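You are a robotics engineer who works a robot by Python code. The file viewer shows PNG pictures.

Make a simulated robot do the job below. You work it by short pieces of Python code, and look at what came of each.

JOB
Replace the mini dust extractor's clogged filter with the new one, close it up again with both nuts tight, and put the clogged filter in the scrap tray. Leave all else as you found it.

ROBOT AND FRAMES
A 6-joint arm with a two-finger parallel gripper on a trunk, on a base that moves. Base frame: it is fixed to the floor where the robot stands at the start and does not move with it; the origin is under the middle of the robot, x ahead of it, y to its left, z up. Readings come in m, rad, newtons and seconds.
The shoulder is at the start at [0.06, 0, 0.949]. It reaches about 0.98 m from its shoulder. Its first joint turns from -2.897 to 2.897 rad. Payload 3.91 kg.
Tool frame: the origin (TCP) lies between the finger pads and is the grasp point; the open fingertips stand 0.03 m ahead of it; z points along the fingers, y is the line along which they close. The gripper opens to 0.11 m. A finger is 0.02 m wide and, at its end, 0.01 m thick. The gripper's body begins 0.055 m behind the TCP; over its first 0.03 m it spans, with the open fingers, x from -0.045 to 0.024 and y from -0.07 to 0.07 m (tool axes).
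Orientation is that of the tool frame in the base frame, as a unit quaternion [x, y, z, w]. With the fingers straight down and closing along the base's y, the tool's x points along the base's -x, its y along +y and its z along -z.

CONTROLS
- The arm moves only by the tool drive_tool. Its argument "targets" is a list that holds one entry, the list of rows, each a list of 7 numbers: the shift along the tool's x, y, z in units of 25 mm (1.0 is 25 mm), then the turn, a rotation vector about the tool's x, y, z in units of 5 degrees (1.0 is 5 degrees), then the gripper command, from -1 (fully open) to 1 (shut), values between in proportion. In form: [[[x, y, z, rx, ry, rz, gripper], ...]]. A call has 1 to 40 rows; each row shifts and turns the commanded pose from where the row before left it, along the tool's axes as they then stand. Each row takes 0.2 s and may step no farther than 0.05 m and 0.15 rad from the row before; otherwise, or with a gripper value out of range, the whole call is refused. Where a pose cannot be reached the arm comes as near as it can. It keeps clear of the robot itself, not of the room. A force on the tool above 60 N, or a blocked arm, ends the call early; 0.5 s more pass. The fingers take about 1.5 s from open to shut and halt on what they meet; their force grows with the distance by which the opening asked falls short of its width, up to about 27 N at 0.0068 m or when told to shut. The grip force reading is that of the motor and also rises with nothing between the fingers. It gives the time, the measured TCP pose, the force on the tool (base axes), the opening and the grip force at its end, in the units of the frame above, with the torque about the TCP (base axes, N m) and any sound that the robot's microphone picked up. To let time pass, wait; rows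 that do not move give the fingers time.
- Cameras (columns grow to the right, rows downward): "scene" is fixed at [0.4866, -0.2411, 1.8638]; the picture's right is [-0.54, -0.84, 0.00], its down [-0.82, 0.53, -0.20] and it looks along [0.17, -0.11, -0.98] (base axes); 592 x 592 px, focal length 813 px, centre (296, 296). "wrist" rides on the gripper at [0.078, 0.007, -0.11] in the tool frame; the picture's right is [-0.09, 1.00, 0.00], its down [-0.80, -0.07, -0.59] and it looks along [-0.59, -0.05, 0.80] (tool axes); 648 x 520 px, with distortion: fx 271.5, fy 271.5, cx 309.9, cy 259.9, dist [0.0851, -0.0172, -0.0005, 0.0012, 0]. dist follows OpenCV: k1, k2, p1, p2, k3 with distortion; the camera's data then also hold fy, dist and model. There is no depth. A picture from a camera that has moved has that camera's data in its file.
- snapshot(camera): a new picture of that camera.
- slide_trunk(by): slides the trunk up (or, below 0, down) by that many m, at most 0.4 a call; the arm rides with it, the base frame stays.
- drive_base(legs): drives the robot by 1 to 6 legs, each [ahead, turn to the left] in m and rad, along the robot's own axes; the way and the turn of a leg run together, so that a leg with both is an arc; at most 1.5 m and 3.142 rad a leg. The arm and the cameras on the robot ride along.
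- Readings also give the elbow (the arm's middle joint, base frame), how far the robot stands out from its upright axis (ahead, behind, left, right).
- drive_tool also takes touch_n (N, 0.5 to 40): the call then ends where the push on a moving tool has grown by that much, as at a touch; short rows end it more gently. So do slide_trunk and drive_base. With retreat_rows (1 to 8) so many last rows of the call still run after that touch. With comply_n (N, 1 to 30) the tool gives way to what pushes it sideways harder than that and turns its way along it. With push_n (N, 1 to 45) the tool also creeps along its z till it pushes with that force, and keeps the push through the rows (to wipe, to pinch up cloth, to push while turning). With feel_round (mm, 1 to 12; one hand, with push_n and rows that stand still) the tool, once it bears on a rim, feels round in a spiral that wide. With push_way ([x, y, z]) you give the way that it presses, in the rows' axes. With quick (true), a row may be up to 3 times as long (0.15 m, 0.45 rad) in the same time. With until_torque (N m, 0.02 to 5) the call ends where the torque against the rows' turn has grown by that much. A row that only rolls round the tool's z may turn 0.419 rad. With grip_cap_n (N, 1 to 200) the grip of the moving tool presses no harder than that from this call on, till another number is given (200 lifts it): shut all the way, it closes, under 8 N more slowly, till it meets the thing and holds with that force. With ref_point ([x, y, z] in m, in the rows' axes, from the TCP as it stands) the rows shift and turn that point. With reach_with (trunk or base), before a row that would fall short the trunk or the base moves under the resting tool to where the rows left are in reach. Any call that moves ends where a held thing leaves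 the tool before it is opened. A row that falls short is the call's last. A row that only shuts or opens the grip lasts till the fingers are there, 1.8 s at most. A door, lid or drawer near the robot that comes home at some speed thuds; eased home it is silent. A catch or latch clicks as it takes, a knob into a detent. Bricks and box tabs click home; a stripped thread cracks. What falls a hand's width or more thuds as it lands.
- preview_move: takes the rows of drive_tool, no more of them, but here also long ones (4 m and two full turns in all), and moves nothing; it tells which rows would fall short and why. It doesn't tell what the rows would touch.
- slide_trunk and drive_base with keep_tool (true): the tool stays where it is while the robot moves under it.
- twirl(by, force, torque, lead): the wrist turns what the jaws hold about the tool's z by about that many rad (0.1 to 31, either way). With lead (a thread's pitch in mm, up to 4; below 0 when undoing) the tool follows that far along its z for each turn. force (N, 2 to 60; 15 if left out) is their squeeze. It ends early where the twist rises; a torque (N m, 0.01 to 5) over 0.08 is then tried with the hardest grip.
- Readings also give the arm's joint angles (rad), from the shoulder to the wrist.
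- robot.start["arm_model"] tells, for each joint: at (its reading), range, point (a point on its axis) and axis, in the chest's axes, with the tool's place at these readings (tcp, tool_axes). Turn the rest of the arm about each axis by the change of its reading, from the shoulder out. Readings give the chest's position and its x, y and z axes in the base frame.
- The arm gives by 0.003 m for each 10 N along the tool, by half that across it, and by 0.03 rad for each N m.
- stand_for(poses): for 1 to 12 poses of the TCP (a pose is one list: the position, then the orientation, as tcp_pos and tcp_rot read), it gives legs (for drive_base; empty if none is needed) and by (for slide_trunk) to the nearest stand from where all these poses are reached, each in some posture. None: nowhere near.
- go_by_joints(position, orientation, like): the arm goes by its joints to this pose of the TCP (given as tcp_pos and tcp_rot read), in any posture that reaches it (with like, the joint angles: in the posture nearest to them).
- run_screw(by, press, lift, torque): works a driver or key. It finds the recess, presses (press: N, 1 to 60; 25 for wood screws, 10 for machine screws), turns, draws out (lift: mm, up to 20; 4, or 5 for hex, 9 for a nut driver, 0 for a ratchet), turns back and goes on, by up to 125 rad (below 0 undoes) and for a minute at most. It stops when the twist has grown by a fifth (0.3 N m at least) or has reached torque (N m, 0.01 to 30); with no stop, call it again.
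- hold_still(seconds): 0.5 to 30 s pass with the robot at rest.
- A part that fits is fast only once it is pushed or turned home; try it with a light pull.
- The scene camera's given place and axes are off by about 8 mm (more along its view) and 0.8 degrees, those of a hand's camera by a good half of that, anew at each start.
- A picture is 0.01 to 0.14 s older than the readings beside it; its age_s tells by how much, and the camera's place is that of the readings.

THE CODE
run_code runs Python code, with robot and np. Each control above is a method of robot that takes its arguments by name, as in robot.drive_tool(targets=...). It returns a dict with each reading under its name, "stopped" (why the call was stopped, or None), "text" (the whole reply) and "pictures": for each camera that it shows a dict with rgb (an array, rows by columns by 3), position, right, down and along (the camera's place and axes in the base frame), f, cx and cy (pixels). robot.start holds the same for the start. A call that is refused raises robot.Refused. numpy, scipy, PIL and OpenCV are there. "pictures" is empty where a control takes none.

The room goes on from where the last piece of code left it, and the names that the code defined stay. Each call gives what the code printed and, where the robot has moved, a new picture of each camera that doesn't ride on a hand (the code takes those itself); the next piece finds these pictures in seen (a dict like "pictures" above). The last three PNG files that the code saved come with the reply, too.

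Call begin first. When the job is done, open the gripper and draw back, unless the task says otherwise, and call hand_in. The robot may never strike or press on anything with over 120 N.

Request:
begin()

```text
The code runs in /workdir/runs/start0.
t: 0.0
tcp_pos: [0.3554, 0.3253, 1.0362]
tcp_rot: [0.0, 1.0, 0.0, 0.0]
wrist_force: [-0.4, 0.1, -0.3]
moment: [0.02, 0.02, -0.04]
opening: 0.1099
grasp_force: 0.1
joint angles: [-0.834, 0.11, 0.0, 1.841, 0.0, 1.19, 0.834]
elbow: [0.1151, 0.0589, 1.3426]
trunk travel left (down, up): [-0.374, 0.236]
robot x, y, heading: [-0.0041, -0.001, 0.001]
stands out: [0.41, 0.26, 0.395, 0.263]
chest position: [0.0008, 0.0003, 0.9493]
chest axes: [[1.0, -0.0001, 0.0], [0.0001, 1.0, -0.0001], [0.0, 0.0001, 1.0]]
at 0 s; pictures: scene
```

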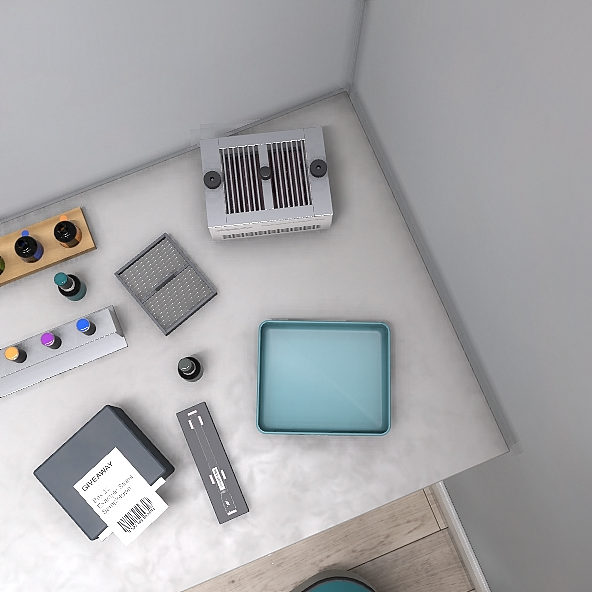

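```python
import numpy as np, cv2
from PIL import Image
s=robot.start
for k,v in s.items():
    if k not in('pictures',): print(k, v)
p=s['pictures']['scene']
print({k:v for k,v in p.items() if k!='rgb'})
im=Image.fromarray(p['rgb']); im.resize((1776,1776),Image.LANCZOS).save('scene_big.png')
im.crop((90,100,410,360)).resize((1600,1300),Image.BICUBIC).save('scene_crop.png')
r=robot.snapshot(camera='wrist')
print(r['text'])
w=r['pictures']['wrist']
print({k:v for k,v in w.items() if k!='rgb'})
Image.fromarray(w['rgb']).save('w.png')
```

```text
stopped None
text t: 0.0
tcp_pos: [0.3554, 0.3253, 1.0362]
tcp_rot: [0.0, 1.0, 0.0, 0.0]
wrist_force: [-0.4, 0.1, -0.3]
moment: [0.02, 0.02, -0.04]
opening: 0.1099
grasp_force: 0.1
joint angles: [-0.834, 0.11, 0.0, 1.841, 0.0, 1.19, 0.834]
elbow: [0.1151, 0.0589, 1.3426]
trunk travel left (down, up): [-0.374, 0.236]
robot x, y, heading: [-0.0041, -0.001, 0.001]
stands out: [0.41, 0.26, 0.395, 0.263]
chest position: [0.0008, 0.0003, 0.9493]
chest axes: [[1.0, -0.0001, 0.0], [0.0001, 1.0, -0.0001], [0.0, 0.0001, 1.0]]
t 0.0
tcp_pos [0.3554, 0.3253, 1.0362]
tcp_rot [0.0, 1.0, 0.0, 0.0]
wrist_force [-0.4, 0.1, -0.3]
moment [0.02, 0.02, -0.04]
opening 0.1099
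grasp_force 0.1
joint angles [-0.834, 0.11, 0.0, 1.841, 0.0, 1.19, 0.834]
elbow [0.1151, 0.0589, 1.3426]
trunk travel left (down, up) [-0.374, 0.236]
robot x, y, heading [-0.0041, -0.001, 0.001]
stands out [0.41, 0.26, 0.395, 0.263]
chest position [0.0008, 0.0003, 0.9493]
chest axes [[1.0, -0.0001, 0.0], [0.0001, 1.0, -0.0001], [0.0, 0.0001, 1.0]]
arm_model {'at': [-0.83374, 0.10961, 0.0, 1.8408, -0.00017, 1.19119, 0.83357], 'range': [[-2.86234, 2.86234], [-1.46608, 2.05949], [0.0, 0.0], [0.03491, 2.56563], [-2.86234, 2.86234], [-2.00713, 2.00713], [-3.00197, 3.00197]], 'point': [[0.06, 0.0, -0.1598], [0.06, -0.0001, 0.0002], [0.0688, 0.0097, 0.1194], [0.1146, 0.0601, 0.3936], [0.1979, 0.1519, 0.3849], [0.355, 0.325, 0.2916], [0.355, 0.325, 0.2216]], 'axis': [[0.0, 0.0001, -1.0], [-0.7404, 0.6721, 0.0], [0.0, 0.0, 0.0], [-0.7404, 0.6721, 0.0], [0.6243, 0.6877, -0.3705], [-0.7404, 0.6721, -0.0001], [0.0001, 0.0, -1.0]], 'slides': [False, False, False, False, False, False, False], 'tcp': [0.355, 0.325, 0.0866], 'tool_axes': [[-1.0, -0.0001, -0.0001], [-0.0001, 1.0, 0.0], [0.0001, 0.0, -1.0]]}
{'position': array([ 0.4866, -0.2411,  1.8638]), 'right': array([-0.5412, -0.8409,  0.    ]), 'down': array([-0.8233,  0.5299, -0.2033]), 'along': array([ 0.1709, -0.11  , -0.9791]), 'f': 813.3, 'cx': 296.0, 'cy': 296.0, 'age_s': 0.031}
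taken
{'position': array([0.2768, 0.3312, 1.1441]), 'right': array([8.790e-02, 9.961e-01, 2.000e-04]), 'down': array([ 0.8017, -0.071 ,  0.5936]), 'along': array([ 0.5913, -0.052 , -0.8048]), 'f': 271.5, 'cx': 309.9, 'cy': 259.9, 'fy': 271.5, 'dist': array([ 0.0851, -0.0172, -0.0005,  0.0012,  0.    ]), 'model': 'radial', 'age_s': 0.04}
at 0 s; pictures: scene_big.png, scene_crop.png, w.png
```

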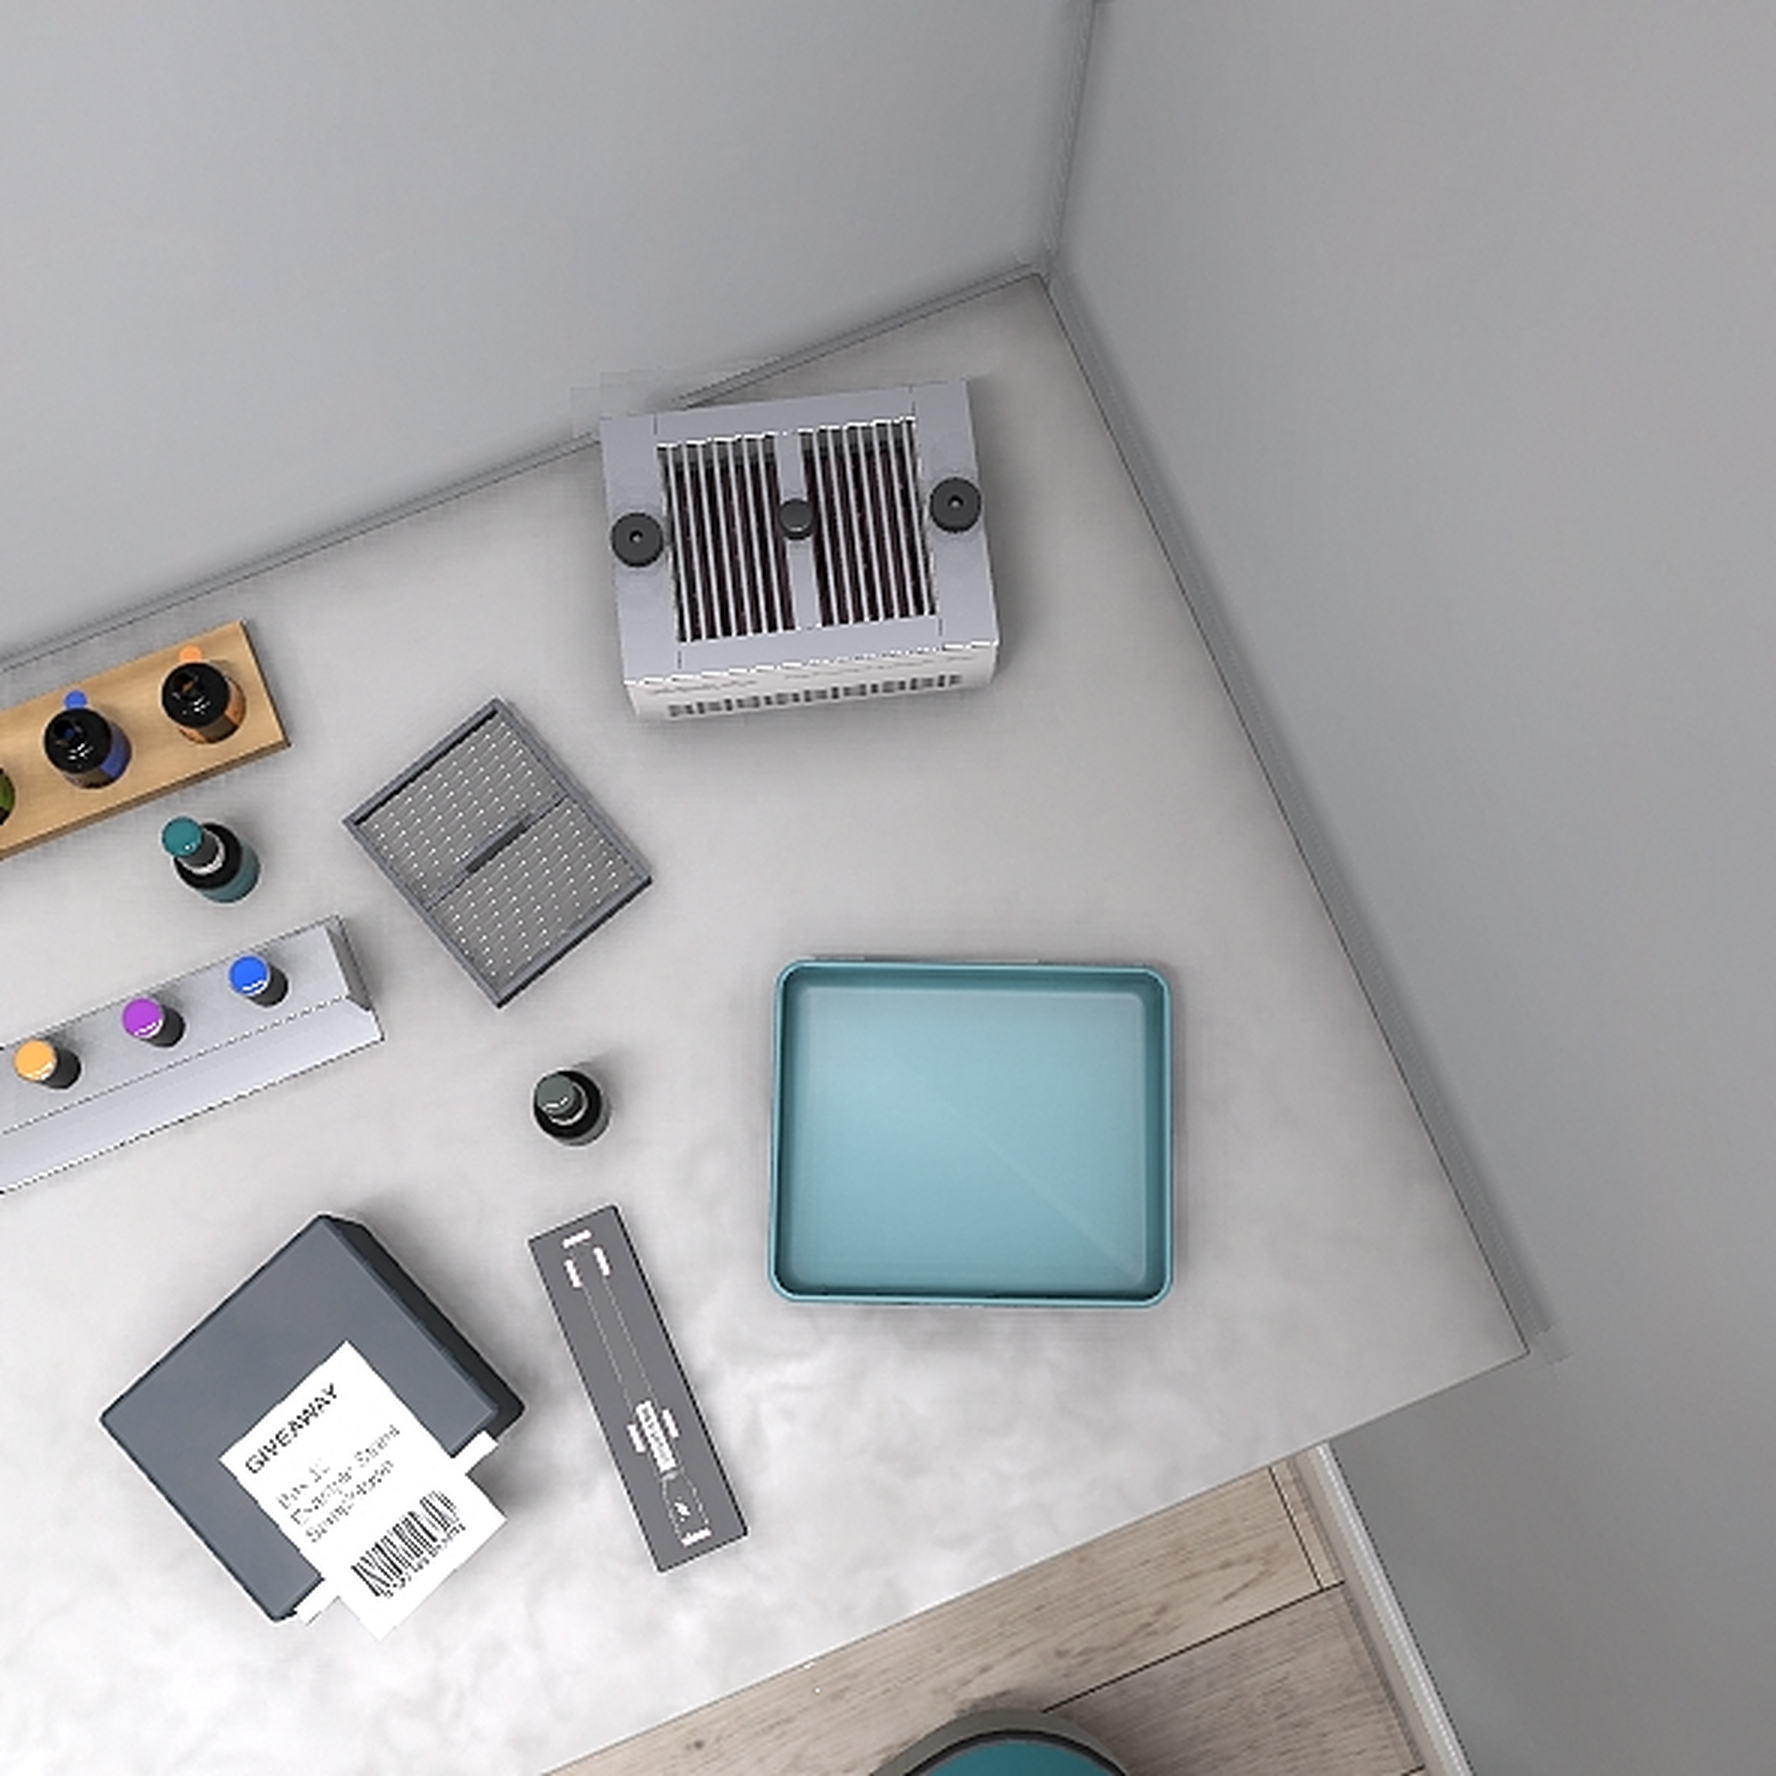

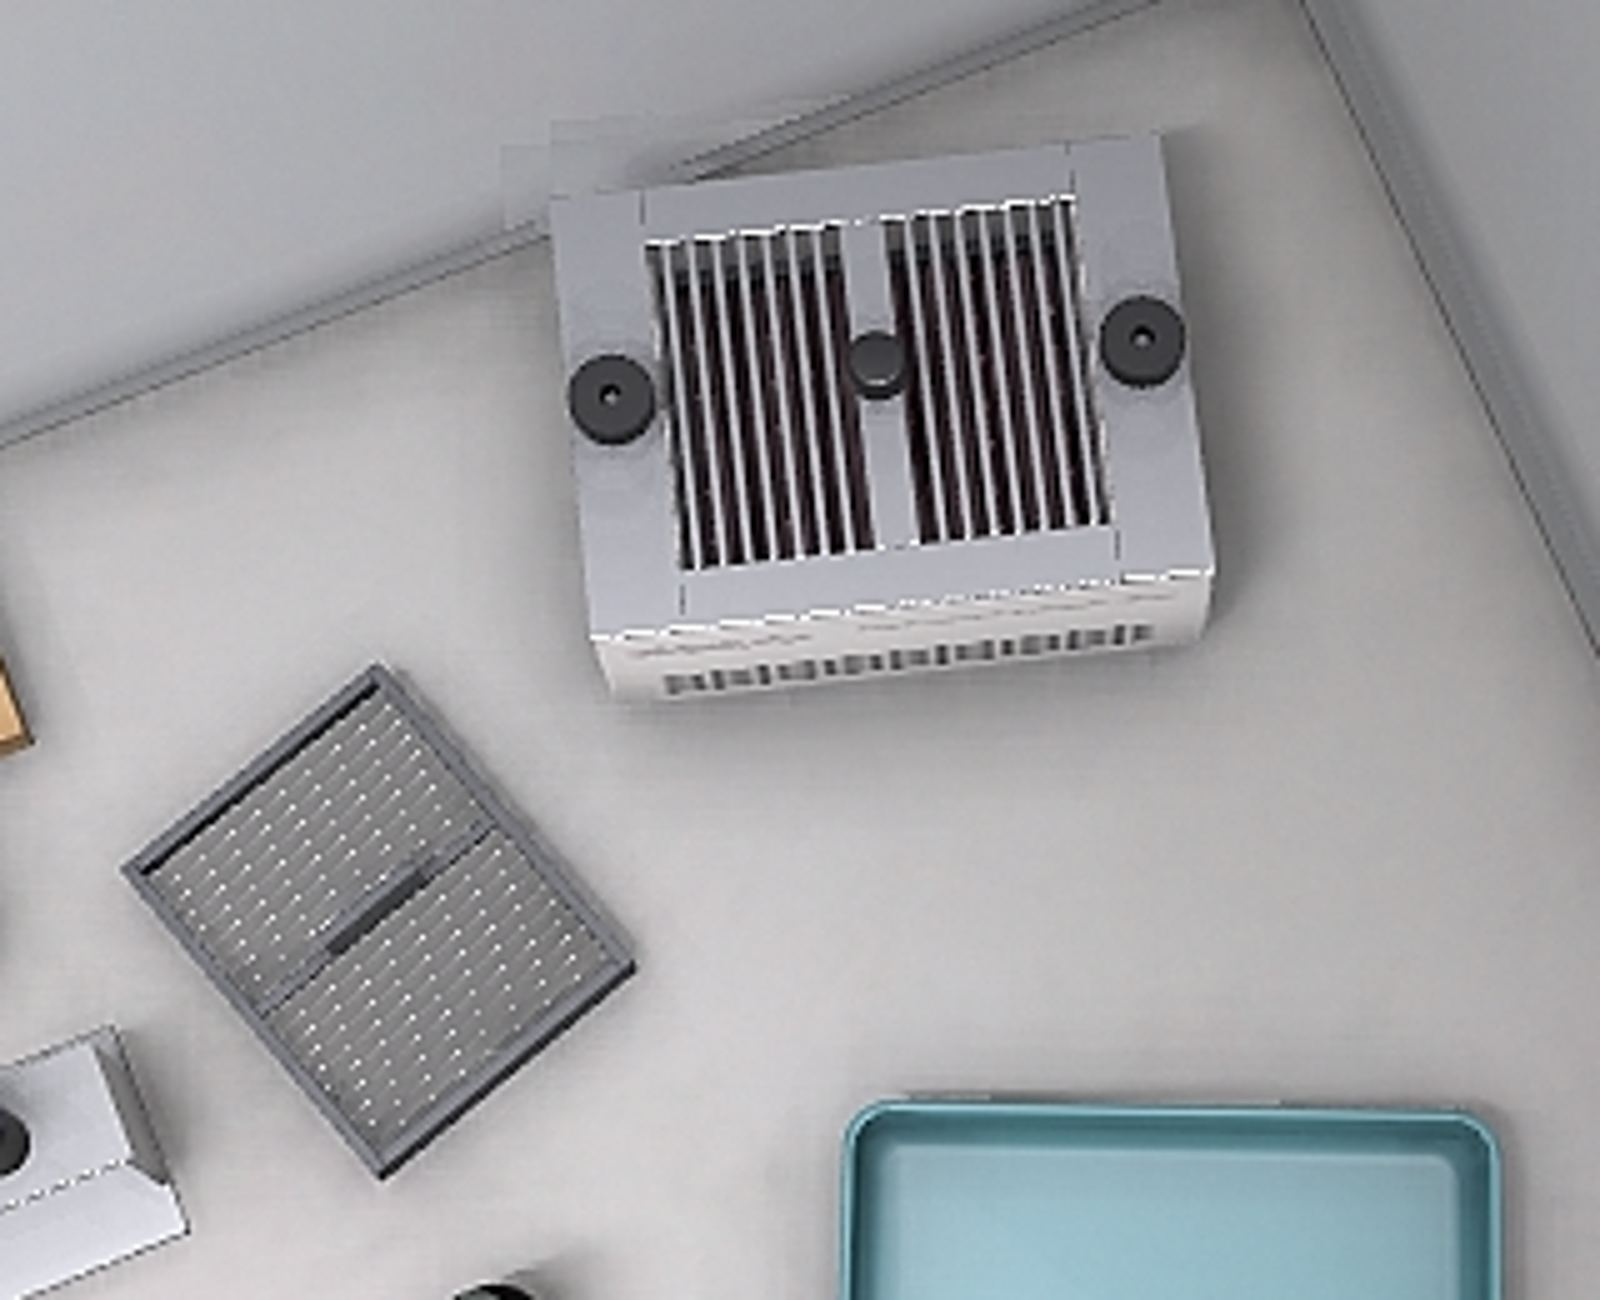

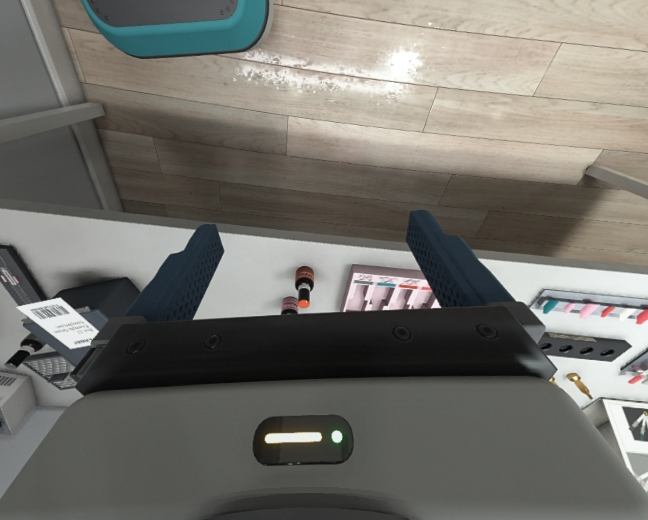

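```python
from scipy.spatial.transform import Rotation as Rot, Slerp
np.set_printoptions(precision=4,suppress=True)
S={'last':robot.start,'g':-1.0}
def upd(r):
    if 'tcp_pos' in r: S['last']=r
    return r
def pose():
    r=S['last']; return np.array(r['tcp_pos'],float), Rot.from_quat(r['tcp_rot'])
def brief(r):
    keys=['t','tcp_pos','tcp_rot','wrist_force','moment','opening','grasp_force','joint angles']
    print(' | '.join(f"{k}:{r.get(k)}" for k in keys if k in r),'| stopped:',r.get('stopped'))
    for l in r['text'].split('\n'):
        if not any(l.startswith(k) for k in keys+['elbow','trunk travel','robot x','stands out','chest ']): print('   >',l)
def ray(p,u,v):
    if 'dist' in p:
        K=np.array([[p['f'],0,p['cx']],[0,p.get('fy',p['f']),p['cy']],[0,0,1]])
        x,y=cv2.undistortPoints(np.array([[[u,v]]],float),K,np.array(p['dist'],float))[0,0]
    else:
        x=(u-p['cx'])/p['f']; y=(v-p['cy'])/p['f']
    d=np.array(p['along'])+x*np.array(p['right'])+y*np.array(p['down'])
    return np.array(p['position'],float), d/np.linalg.norm(d)
def onz(p,u,v,z):
    o,d=ray(p,u,v); return o+d*(z-o[2])/d[2]
def proj(p,X):
    X=np.atleast_2d(X)-np.array(p['position'])
    c=np.stack([X@p['right'],X@p['down'],X@p['along']],1)
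    x=c[:,0]/c[:,2]; y=c[:,1]/c[:,2]
    if 'dist' in p:
        k1,k2,p1,p2,k3=p['dist']; r2=x*x+y*y; f=1+k1*r2+k2*r2**2+k3*r2**3
        x,y=x*f+2*p1*x*y+p2*(r2+2*x*x), y*f+p1*(r2+2*y*y)+2*p2*x*y
    return np.stack([p['cx']+p['f']*x,p['cy']+p.get('fy',p['f'])*y],1)
def tri(obs):
    A=np.zeros((3,3));b=np.zeros(3);rs=[]
    for p,u,v in obs:
        o,d=ray(p,u,v); M=np.eye(3)-np.outer(d,d); A+=M;b+=M@o; rs.append((o,M))
    X=np.linalg.solve(A,b); return X,[round(float(np.linalg.norm(M@(X-o))),4) for o,M in rs]
def Rdown(yaw_deg,tilt=0):
    # yaw 0: fingers down, closing along base y, camera on the -x side; tilt>0 points the fingers forward (away from camera side)
    return Rot.from_euler('z',yaw_deg,degrees=True)*Rot.from_euler('y',-tilt,degrees=True)*Rot.from_quat([0,1,0,0])
def rows_to(p0,R0,p1,R1,g,step=0.03,rstep=0.12,nmin=1):
    ang=(R0.inv()*R1).magnitude(); d=np.linalg.norm(np.array(p1)-p0)
    n=max(nmin,int(np.ceil(d/step-1e-9)),int(np.ceil(ang/rstep-1e-9)))
    rv=(R0.inv()*R1).as_rotvec()/n; dp=(np.array(p1)-p0)/n
    rows=[];R=R0
    for i in range(n):
        rows.append(list(R.inv().apply(dp)/0.025)+list(rv/np.radians(5))+[g])
        R=R*Rot.from_rotvec(rv)
    return [[float(x) for x in r] for r in rows]
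def move(p1,R1=None,g=None,step=0.03,rstep=0.12,quiet=False,**kw):
    p0,R0=pose()
    if R1 is None:R1=R0
    if g is None:g=S['g']
    S['g']=g
    rows=rows_to(p0,R0,p1,R1,g,step,rstep)
    for i in range(0,len(rows),40):
        r=upd(robot.drive_tool(targets=[rows[i:i+40]],**kw))
        if r['stopped']: break
    if not quiet or r['stopped']: brief(r)
    return r
def prev(p1,R1):
    p0,R0=pose()
    r=robot.preview_move(targets=[rows_to(p0,R0,p1,R1,S['g'],0.049,0.149)[:40]])
    print(r['text']); return r
PICS={}
def snap(name,cam='wrist',scale=2,save=True):
    r=robot.snapshot(camera=cam); p=r['pictures'][cam]; p=dict(p); p['tcp']=pose(); PICS[name]=p
    if save:
        im=Image.fromarray(p['rgb']); im.resize((im.width*scale,im.height*scale),Image.BICUBIC).save(name+'.png')
    return p
def crop(p,u0,v0,u1,v1,name,k=6):
    im=Image.fromarray(p['rgb']).crop((u0,v0,u1,v1)); im.resize((im.width*k,im.height*k),Image.BICUBIC).save(name+'.png')
sc0=robot.start['pictures']['scene']; w0=w
for z in (0.7,0.75,0.8):
    print(z,[onz(sc0,u,v,z)[:2] for u,v in [(347,90),(510,450),(180,592),(0,222),(325,378),(165,285)]])
    print('  wrist edge',[onz(w0,u,v,z)[:2] for u,v in [(0,208),(320,243),(640,274)]])
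print(tri([(sc0,168,506),(w0,18,307)]), tri([(sc0,126,546),(w0,60,297)]))
print([onz(w0,u,v,0.2) for u,v in [(140,57),(250,50),(268,10)]])
```

```text
0.7 [array([ 0.9201, -0.6137]), array([ 0.3409, -0.5052]), array([ 0.4296, -0.017 ]), array([ 1.023, -0.062]), array([ 0.5665, -0.3419]), array([ 0.8075, -0.2193])]
  wrist edge [array([ 0.4502, -0.2053]), array([0.5642, 0.3256]), array([0.694 , 0.9391])]
0.75 [array([ 0.9014, -0.5977]), array([ 0.3472, -0.4939]), array([ 0.4321, -0.0266]), array([ 1.    , -0.0697]), array([ 0.563 , -0.3375]), array([ 0.7937, -0.2202])]
  wrist edge [array([ 0.4306, -0.1449]), array([0.5318, 0.3263]), array([0.6471, 0.8707])]
0.8 [array([ 0.8828, -0.5816]), array([ 0.3534, -0.4825]), array([ 0.4345, -0.0362]), array([ 0.9769, -0.0774]), array([ 0.5596, -0.3332]), array([ 0.7799, -0.2212])]
  wrist edge [array([ 0.4111, -0.0845]), array([0.4995, 0.3269]), array([0.6001, 0.8022])]
(array([ 0.5272, -0.0879,  0.8659]), [0.0016, 0.0016]) (array([ 0.5145, -0.0233,  0.8669]), [0.002, 0.002])
[array([ 0.2566, -0.1252,  0.2   ]), array([0.2613, 0.1714, 0.2   ]), array([0.1912, 0.2337, 0.2   ])]
at 0 s; pictures: none, as the robot has not moved
```

```python
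r=move([0.36,0.30,1.15])
r=move([0.45,0.0,1.15],Rdown(-10))
snap('a1')
r=move([0.62,-0.25,1.13],Rdown(-25))
snap('a2')
```

```text
t:1.3 | tcp_pos:[0.3599, 0.3001, 1.1498] | tcp_rot:[0.0, 1.0, 0.0, 0.0] | wrist_force:[-0.1, 0.0, -0.3] | moment:[0.02, -0.01, -0.01] | opening:0.1099 | grasp_force:0.2 | joint angles:[-0.787, 0.035, 0.0, 1.616, 0.0, 1.491, 0.787] | stopped: None
   > joints allow a turn about the tool's z of: [2.094, -3.665]
t:4.0 | tcp_pos:[0.4498, 0.0008, 1.1507] | tcp_rot:[0.088, 0.996, 0.0, -0.001] | wrist_force:[0.6, 0.6, 1.1] | moment:[-0.03, -0.01, -0.02] | opening:0.1099 | grasp_force:0.1 | joint angles:[0.002, -0.049, 0.0, 1.707, 0.002, 1.484, 0.175] | stopped: None
   > joints allow a turn about the tool's z of: [2.793, -3.142]
t:6.6 | tcp_pos:[0.6186, -0.2502, 1.1285] | tcp_rot:[0.216, 0.976, -0.001, -0.001] | wrist_force:[-0.2, 0.5, -0.1] | moment:[0.01, 0.01, 0.04] | opening:0.1099 | grasp_force:0.0 | joint angles:[0.422, 0.565, 0.0, 0.927, -0.003, 1.649, 0.012] | stopped: None
   > joints allow a turn about the tool's z of: [2.967, -2.967]
at 7 s; pictures: scene, a1.png, a2.png
```

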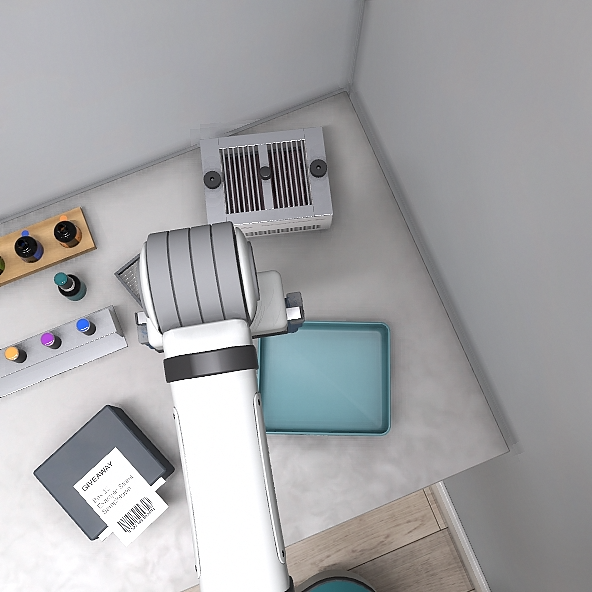

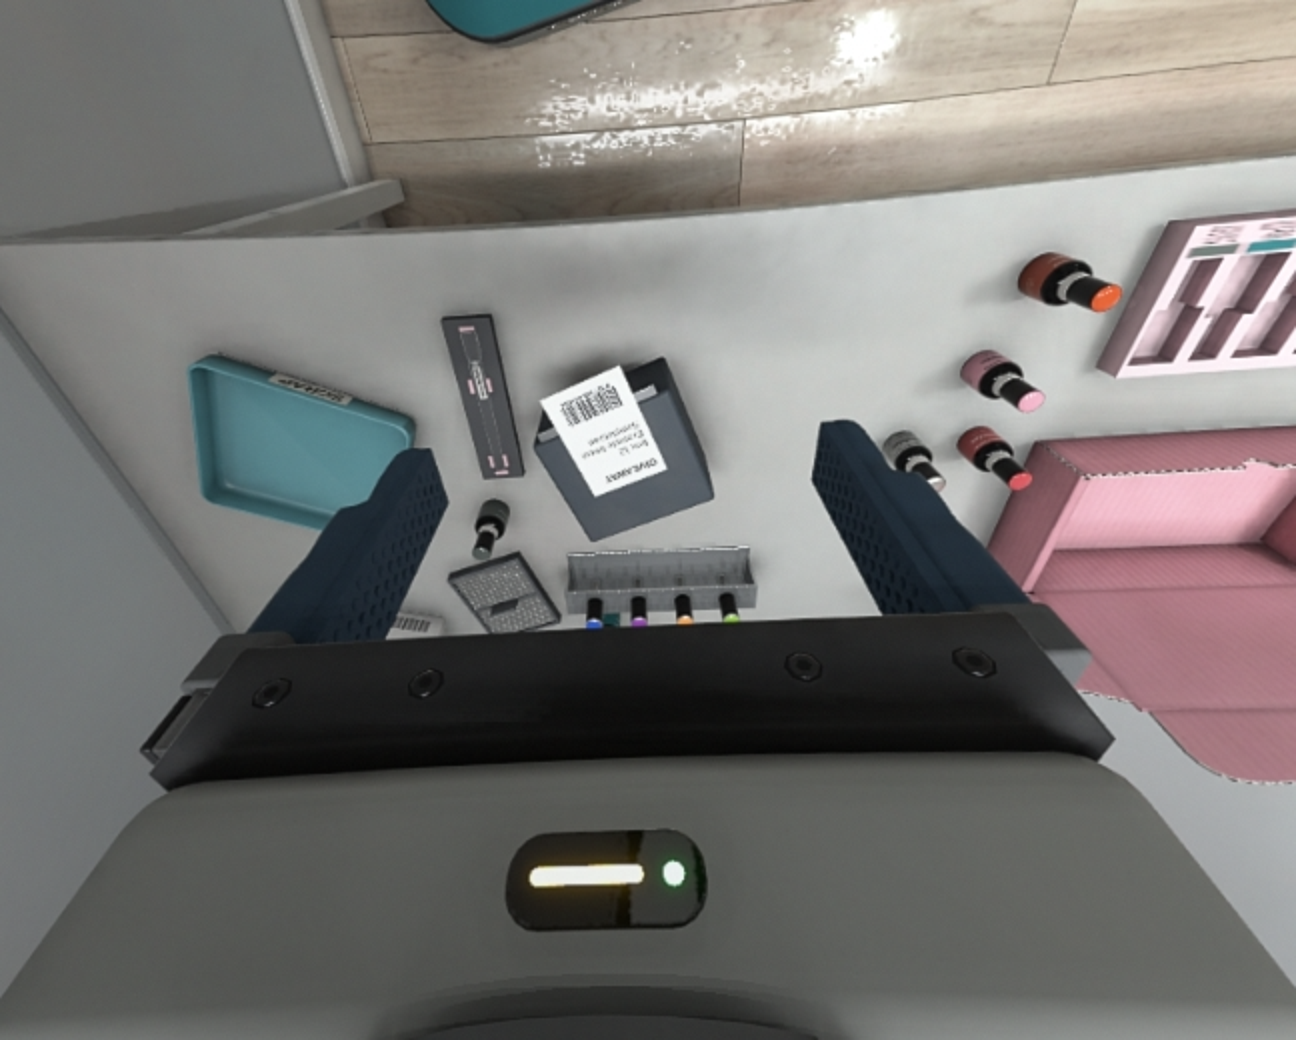

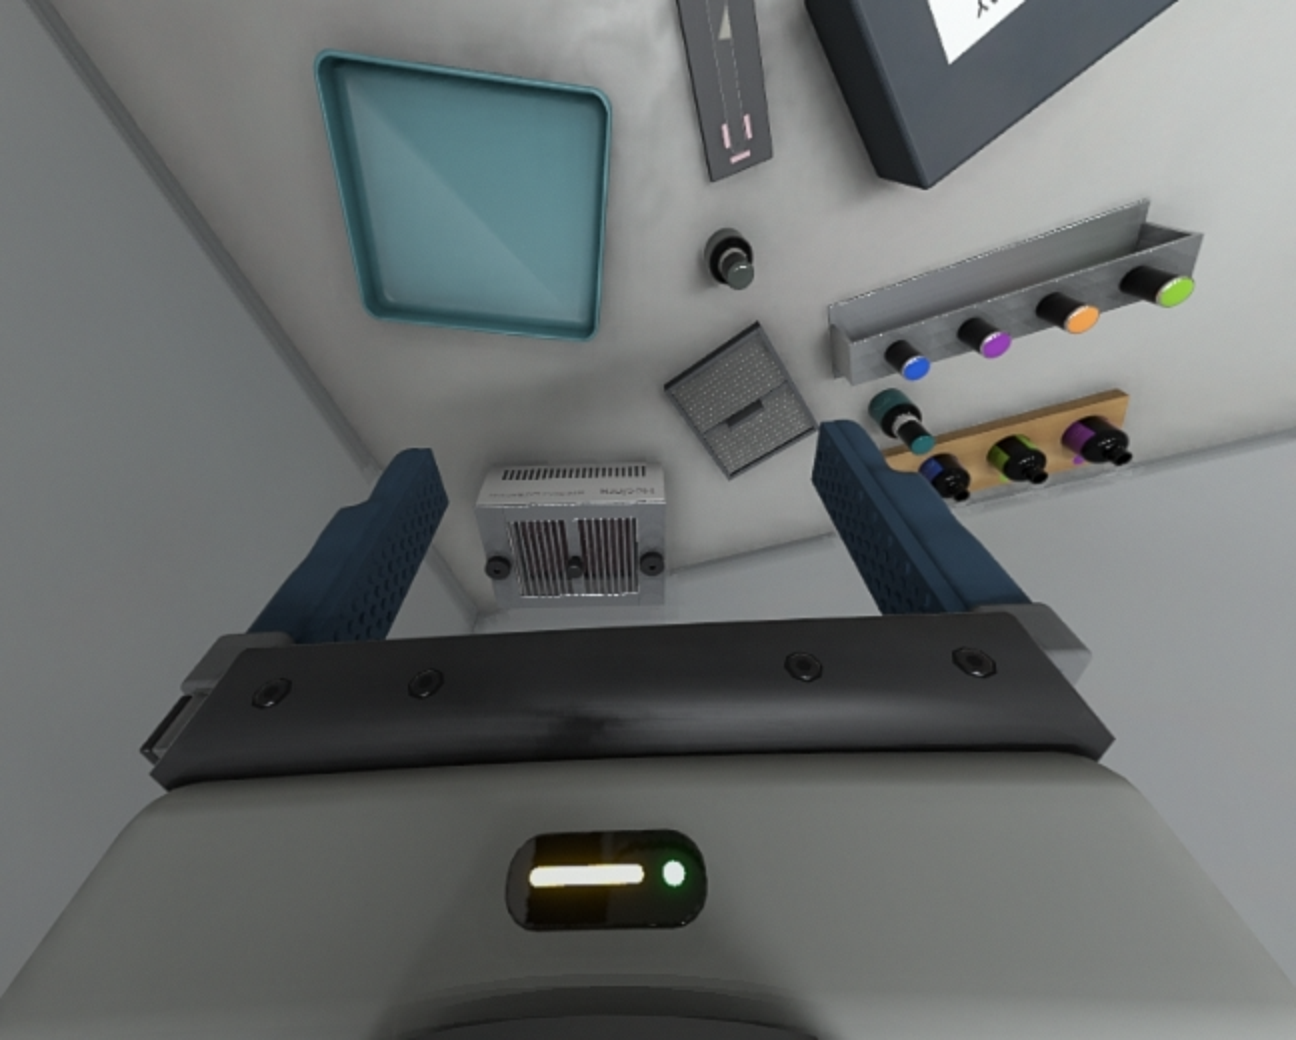

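```python
a1=PICS['a1'];a2=PICS['a2']
def sc(u,v): return (sc0,90+u/5-0.4,100+v/5-0.4)
def W(p,u,v,k=2): return (p,(u+.5)/k-.5,(v+.5)/k-.5)
print('nutL',tri([sc(610,394),W(a2,653,565)]))
print('nutR',tri([sc(1141,338),W(a2,497,569)]))
print('knob',tri([sc(877,358),W(a2,575,569)]))
print('lid FL',tri([sc(592,636),W(a2,667,504)]))
print('lid FR',tri([sc(1215,570),W(a2,476,505)]))
print('base FL',tri([sc(612,700),W(a2,662,465)]))
print('filt',tri([sc(381,1172),W(a2,759,328),W(a1,518,556)]),tri([sc(635,962),W(a2,664,388),W(a1,448,577)]),tri([sc(378,663),W(a2,730,478)]))
print('leg foot',onz(*W(a1,400,182),0),onz(*W(a1,403,203),0))
print('baseboard',onz(*W(a1,352,180),0),onz(*W(a1,312,0),0))
for z in (0.1,0.2,0.3):print('base',z,[onz(*W(a1,u,v),z)[:2] for u,v in[(428,0),(450,25),(480,42),(520,35),(630,2)]], [onz(sc0,u,v,z)[:2] for u,v in[(295,590),(335,570),(375,590)]])
print('edge',[onz(*W(a1,u,v),0.78)[:2] for u,v in[(0,243),(400,228),(800,203),(1290,155)]])
```

```text
nutL (array([ 0.8493, -0.3479,  0.8644]), [0.0026, 0.0026])
nutR (array([ 0.7841, -0.4716,  0.8669]), [0.005, 0.005])
knob (array([ 0.8188, -0.4113,  0.8653]), [0.0036, 0.0036])
lid FL (array([ 0.7996, -0.3092,  0.8567]), [0.0012, 0.0012])
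lid FR (array([ 0.7269, -0.4564,  0.8472]), [0.0039, 0.0039])
base FL (array([ 0.8017, -0.3096,  0.7889]), [0.0021, 0.0021])
filt (array([ 0.7224, -0.1878,  0.7967]), [0.0006, 0.0016, 0.002]) (array([ 0.7324, -0.2753,  0.7942]), [0.0034, 0.002, 0.0029]) (array([ 0.846 , -0.2603,  0.7897]), [0.001, 0.001])
leg foot [ 0.38   -0.4164  0.    ] [ 0.4117 -0.4283  0.    ]
baseboard [ 0.3558 -0.5027  0.    ] [ 0.1297 -0.4279  0.    ]
base 0.1 [array([ 0.1899, -0.2255]), array([ 0.2218, -0.2059]), array([ 0.2501, -0.1695]), array([ 0.2583, -0.1064]), array([0.2681, 0.0666])] [array([ 0.2754, -0.1027]), array([ 0.2636, -0.1936]), array([ 0.1862, -0.2413])]
base 0.2 [array([ 0.2059, -0.2043]), array([ 0.2351, -0.1864]), array([ 0.2609, -0.1531]), array([ 0.2684, -0.0955]), array([0.2773, 0.0627])] [array([ 0.2874, -0.1106]), array([ 0.2763, -0.1963]), array([ 0.2032, -0.2413])]
base 0.3 [array([ 0.2219, -0.183 ]), array([ 0.2483, -0.1668]), array([ 0.2717, -0.1367]), array([ 0.2785, -0.0845]), array([0.2866, 0.0587])] [array([ 0.2993, -0.1184]), array([ 0.2889, -0.199 ]), array([ 0.2202, -0.2413])]
edge [array([ 0.3442, -0.4517]), array([ 0.4029, -0.1605]), array([0.466 , 0.1359]), array([0.5347, 0.4556])]
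at 7 s; pictures: none, as the robot has not moved
```

```python
r=move([0.42,0.0,1.17],Rdown(0,-40))
snap('a3')
print(r['text'])
```

```text
t:8.8 | tcp_pos:[0.4723, -0.0661, 1.1557] | tcp_rot:[0.056, 0.966, -0.001, -0.253] | wrist_force:[-0.3, 0.6, 0.3] | moment:[0.0, 0.0, -0.01] | opening:0.1099 | grasp_force:0.1 | joint angles:[0.14, 0.278, 0.0, 1.363, -0.045, 2.012, -0.031] | stopped: None
   > out of reach, approached as far as the arm can: row 9 (row 9: joint 5 at its end (1 is at the shoulder); short by 0.025 m and 0.07 rad)
   > joints allow a turn about the tool's z of: [2.967, -2.967]
t: 8.8
tcp_pos: [0.4723, -0.0661, 1.1557]
tcp_rot: [0.056, 0.966, -0.001, -0.253]
wrist_force: [-0.3, 0.6, 0.3]
moment: [0.0, 0.0, -0.01]
opening: 0.1099
grasp_force: 0.1
joint angles: [0.14, 0.278, 0.0, 1.363, -0.045, 2.012, -0.031]
elbow: [0.2038, -0.0196, 1.3223]
out of reach, approached as far as the arm can: row 9 (row 9: joint 5 at its end (1 is at the shoulder); short by 0.025 m and 0.07 rad)
joints allow a turn about the tool's z of: [2.967, -2.967]
trunk travel left (down, up): [-0.374, 0.236]
robot x, y, heading: [-0.0041, -0.001, 0.001]
stands out: [0.63, 0.26, 0.263, 0.263]
chest position: [0.0009, 0.0004, 0.9493]
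chest axes: [[1.0, -0.0001, -0.0001], [0.0001, 1.0, -0.0001], [0.0001, 0.0001, 1.0]]
at 9 s; pictures: scene, a3.png
```

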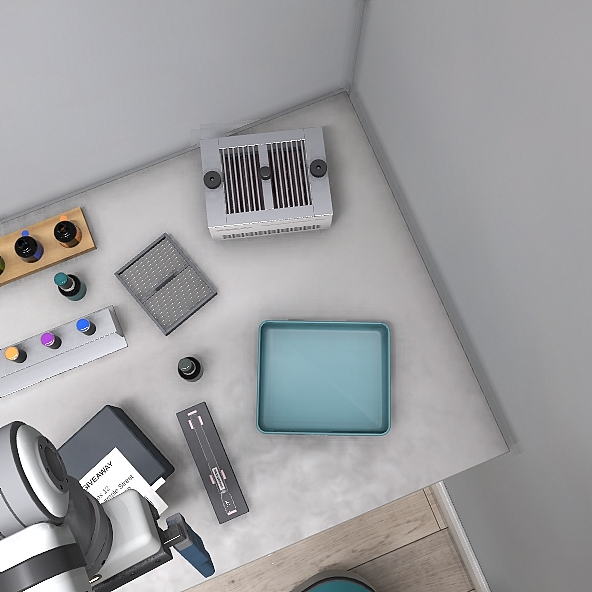

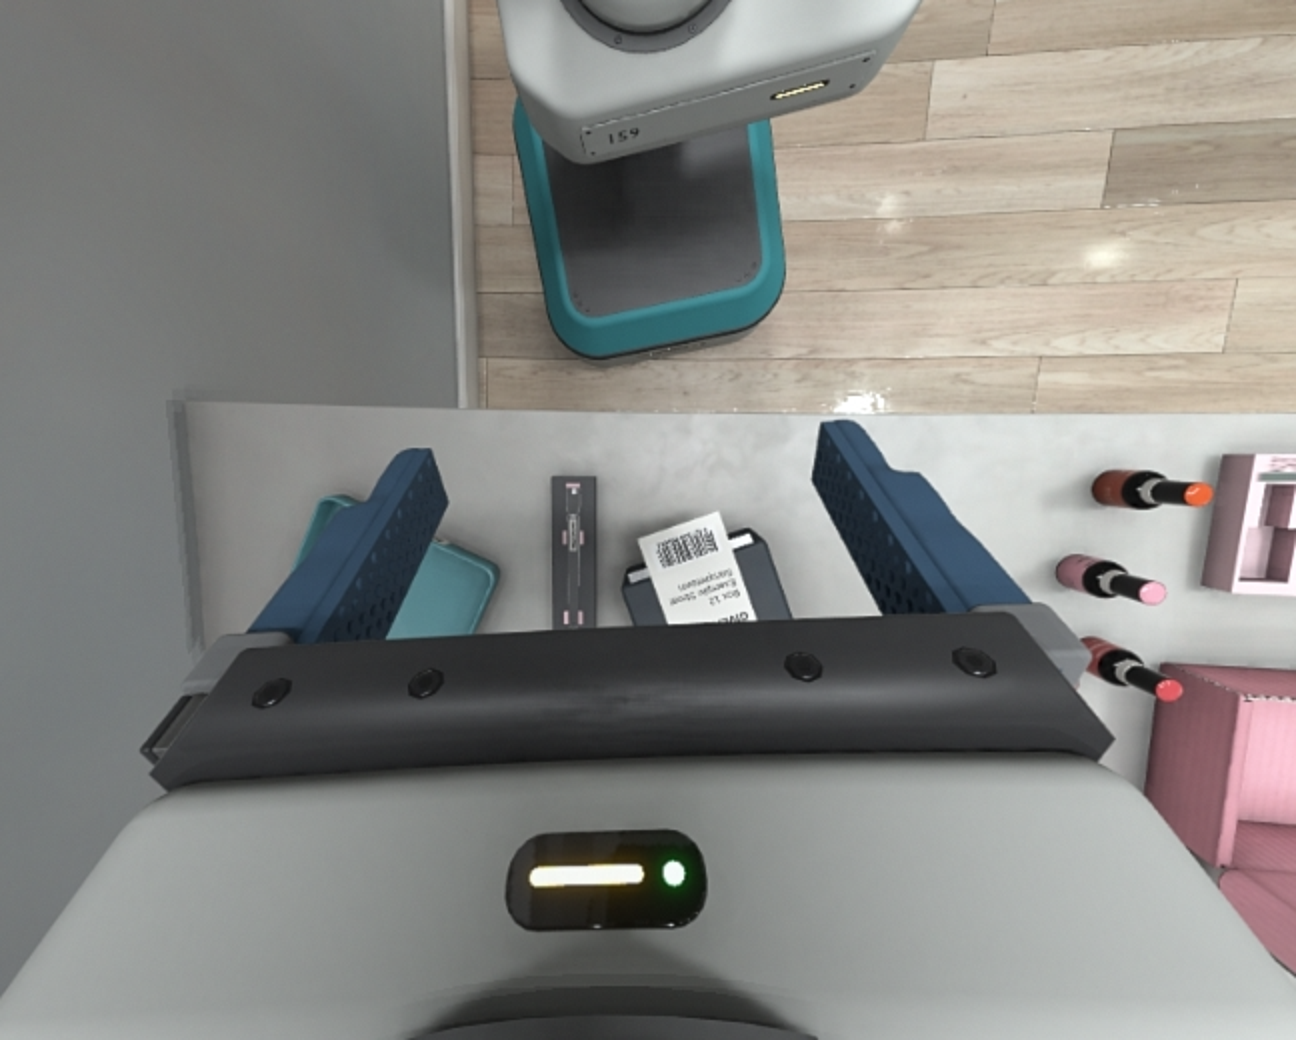

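```python
a3=PICS['a3']
for z in (0.75,0.79):print('chest top',z,[onz(*W(a3,u,v),z)[:2] for u,v in[(505,30),(530,90),(570,115),(700,85),(880,35),(640,50)]])
for z in (0.6,0.65,0.7):print('chest bottom',z,[onz(*W(a3,u,v),z)[:2] for u,v in[(590,163),(850,100)]])
print('baseboard',[onz(*W(a3,u,v),0)[:2] for u,v in[(468,5),(474,200),(478,400)]])
for z in (0.15,0.25):print('base',z,[onz(*W(a3,u,v),z)[:2] for u,v in[(515,130),(550,320),(570,348),(600,358),(740,328),(785,270)]])
print('edge',[onz(*W(a3,u,v),0.78)[:2] for u,v in[(187,402),(500,409),(800,412),(1290,414)]])
```

```text
chest top 0.75 [array([ 0.083 , -0.1255]), array([ 0.131 , -0.1139]), array([ 0.1572, -0.0831]), array([0.1611, 0.0318]), array([0.1627, 0.1794]), array([ 0.1237, -0.0141])]
chest top 0.79 [array([ 0.1109, -0.1202]), array([ 0.1553, -0.1095]), array([ 0.1796, -0.0809]), array([0.1832, 0.0254]), array([0.1847, 0.162 ]), array([ 0.1486, -0.0171])]
chest bottom 0.6 [array([ 0.125 , -0.0782]), array([0.1318, 0.2092])]
chest bottom 0.65 [array([ 0.1492, -0.0765]), array([0.1556, 0.1901])]
chest bottom 0.7 [array([ 0.1735, -0.0747]), array([0.1793, 0.1709])]
baseboard [array([-0.4993, -0.2904]), array([-0.1489, -0.3649]), array([ 0.2678, -0.4559])]
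base 0.15 [array([-0.1774, -0.2229]), array([ 0.165 , -0.2282]), array([ 0.2255, -0.1991]), array([ 0.2565, -0.1427]), array([0.2569, 0.1394]), array([0.1711, 0.2369])]
base 0.25 [array([-0.1215, -0.208 ]), array([ 0.1908, -0.2129]), array([ 0.246 , -0.1864]), array([ 0.2742, -0.135 ]), array([0.2746, 0.1224]), array([0.1963, 0.2113])]
edge [array([ 0.3369, -0.4816]), array([ 0.3951, -0.1941]), array([0.4502, 0.0727]), array([0.5277, 0.4324])]
at 9 s; pictures: none, as the robot has not moved
```

```python
r=move([0.47,0.0,1.15],Rdown(0))
r=upd(robot.drive_base(legs=[[0,-0.48],[0.11,0],[0.055,0.27]]))
print(r['text'])
```

```text
t:10.3 | tcp_pos:[0.4705, 0.0001, 1.1525] | tcp_rot:[0.004, 1.0, 0.001, 0.002] | wrist_force:[0.3, 0.9, 0.2] | moment:[0.02, -0.02, 0.02] | opening:0.1099 | grasp_force:0.1 | joint angles:[0.0, 0.002, 0.0, 1.648, 0.003, 1.489, 0.005] | stopped: None
   > joints allow a turn about the tool's z of: [2.967, -2.967]
t: 14.6
tcp_pos: [0.6097, -0.1796, 1.1534]
tcp_rot: [0.107, 0.994, 0.002, 0.001]
wrist_force: [-0.1, 0.1, 0.0]
moment: [-0.02, 0.0, 0.0]
opening: 0.1099
grasp_force: 0.2
joint angles: [0.002, 0.002, 0.0, 1.646, 0.003, 1.491, -0.005]
elbow: [0.2463, -0.0981, 1.3529]
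trunk travel left (down, up): [-0.374, 0.236]
robot x, y, heading: [0.1486, -0.0782, -0.214]
stands out: [0.516, 0.26, 0.263, 0.263]
chest position: [0.1499, -0.0777, 0.9477]
chest axes: [[0.9767, -0.2144, -0.0001], [0.2144, 0.9767, 0.0], [0.0001, -0.0001, 1.0]]
at 15 s; pictures: scene
```

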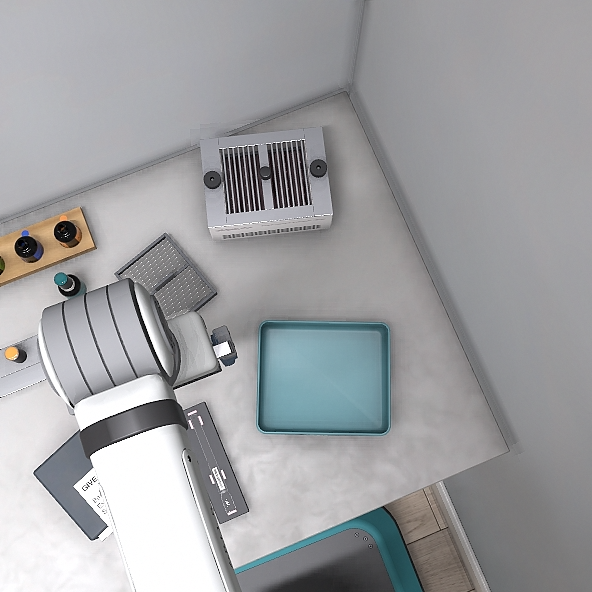

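```python
YAW=-27.7
ex=np.array([np.cos(np.radians(YAW)),np.sin(np.radians(YAW)),0]); ey=np.array([-ex[1],ex[0],0]); ez=np.array([0,0,1.])
C=np.array([0.817,-0.41,0])
r=move(C-0.07*ex+1.02*ez,Rdown(YAW))
snap('b1')
r=move(C-0.02*ex+0.95*ez,Rdown(YAW))
snap('b2')
r=move(C-0.12*ex+0.93*ez,Rdown(YAW,15))
snap('b3')
```

```text
t:17.1 | tcp_pos:[0.754, -0.3755, 1.0188] | tcp_rot:[0.239, 0.971, -0.003, 0.0] | wrist_force:[0.1, 0.1, 0.0] | moment:[0.0, 0.01, -0.02] | opening:0.1099 | grasp_force:0.0 | joint angles:[0.264, 0.567, 0.0, 1.22, -0.003, 1.356, 0.003] | stopped: None
   > joints allow a turn about the tool's z of: [2.967, -2.967]
t:18.2 | tcp_pos:[0.8002, -0.3994, 0.9518] | tcp_rot:[0.239, 0.971, 0.001, 0.0] | wrist_force:[-0.4, 1.2, 0.7] | moment:[0.01, -0.02, 0.02] | opening:0.1099 | grasp_force:0.1 | joint angles:[0.267, 0.754, 0.0, 1.075, 0.003, 1.312, -0.002] | stopped: None
   > joints allow a turn about the tool's z of: [2.967, -2.967]
t:19.5 | tcp_pos:[0.7125, -0.3549, 0.9285] | tcp_rot:[0.234, 0.963, -0.029, 0.128] | wrist_force:[-0.7, 1.1, -0.1] | moment:[0.0, 0.0, -0.01] | opening:0.1099 | grasp_force:0.2 | joint angles:[0.271, 0.393, 0.0, 1.777, 0.005, 0.707, -0.01] | stopped: None
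   > joints allow a turn about the tool's z of: [2.967, -2.967]
at 19 s; pictures: scene, b1.png, b2.png, b3.png
```

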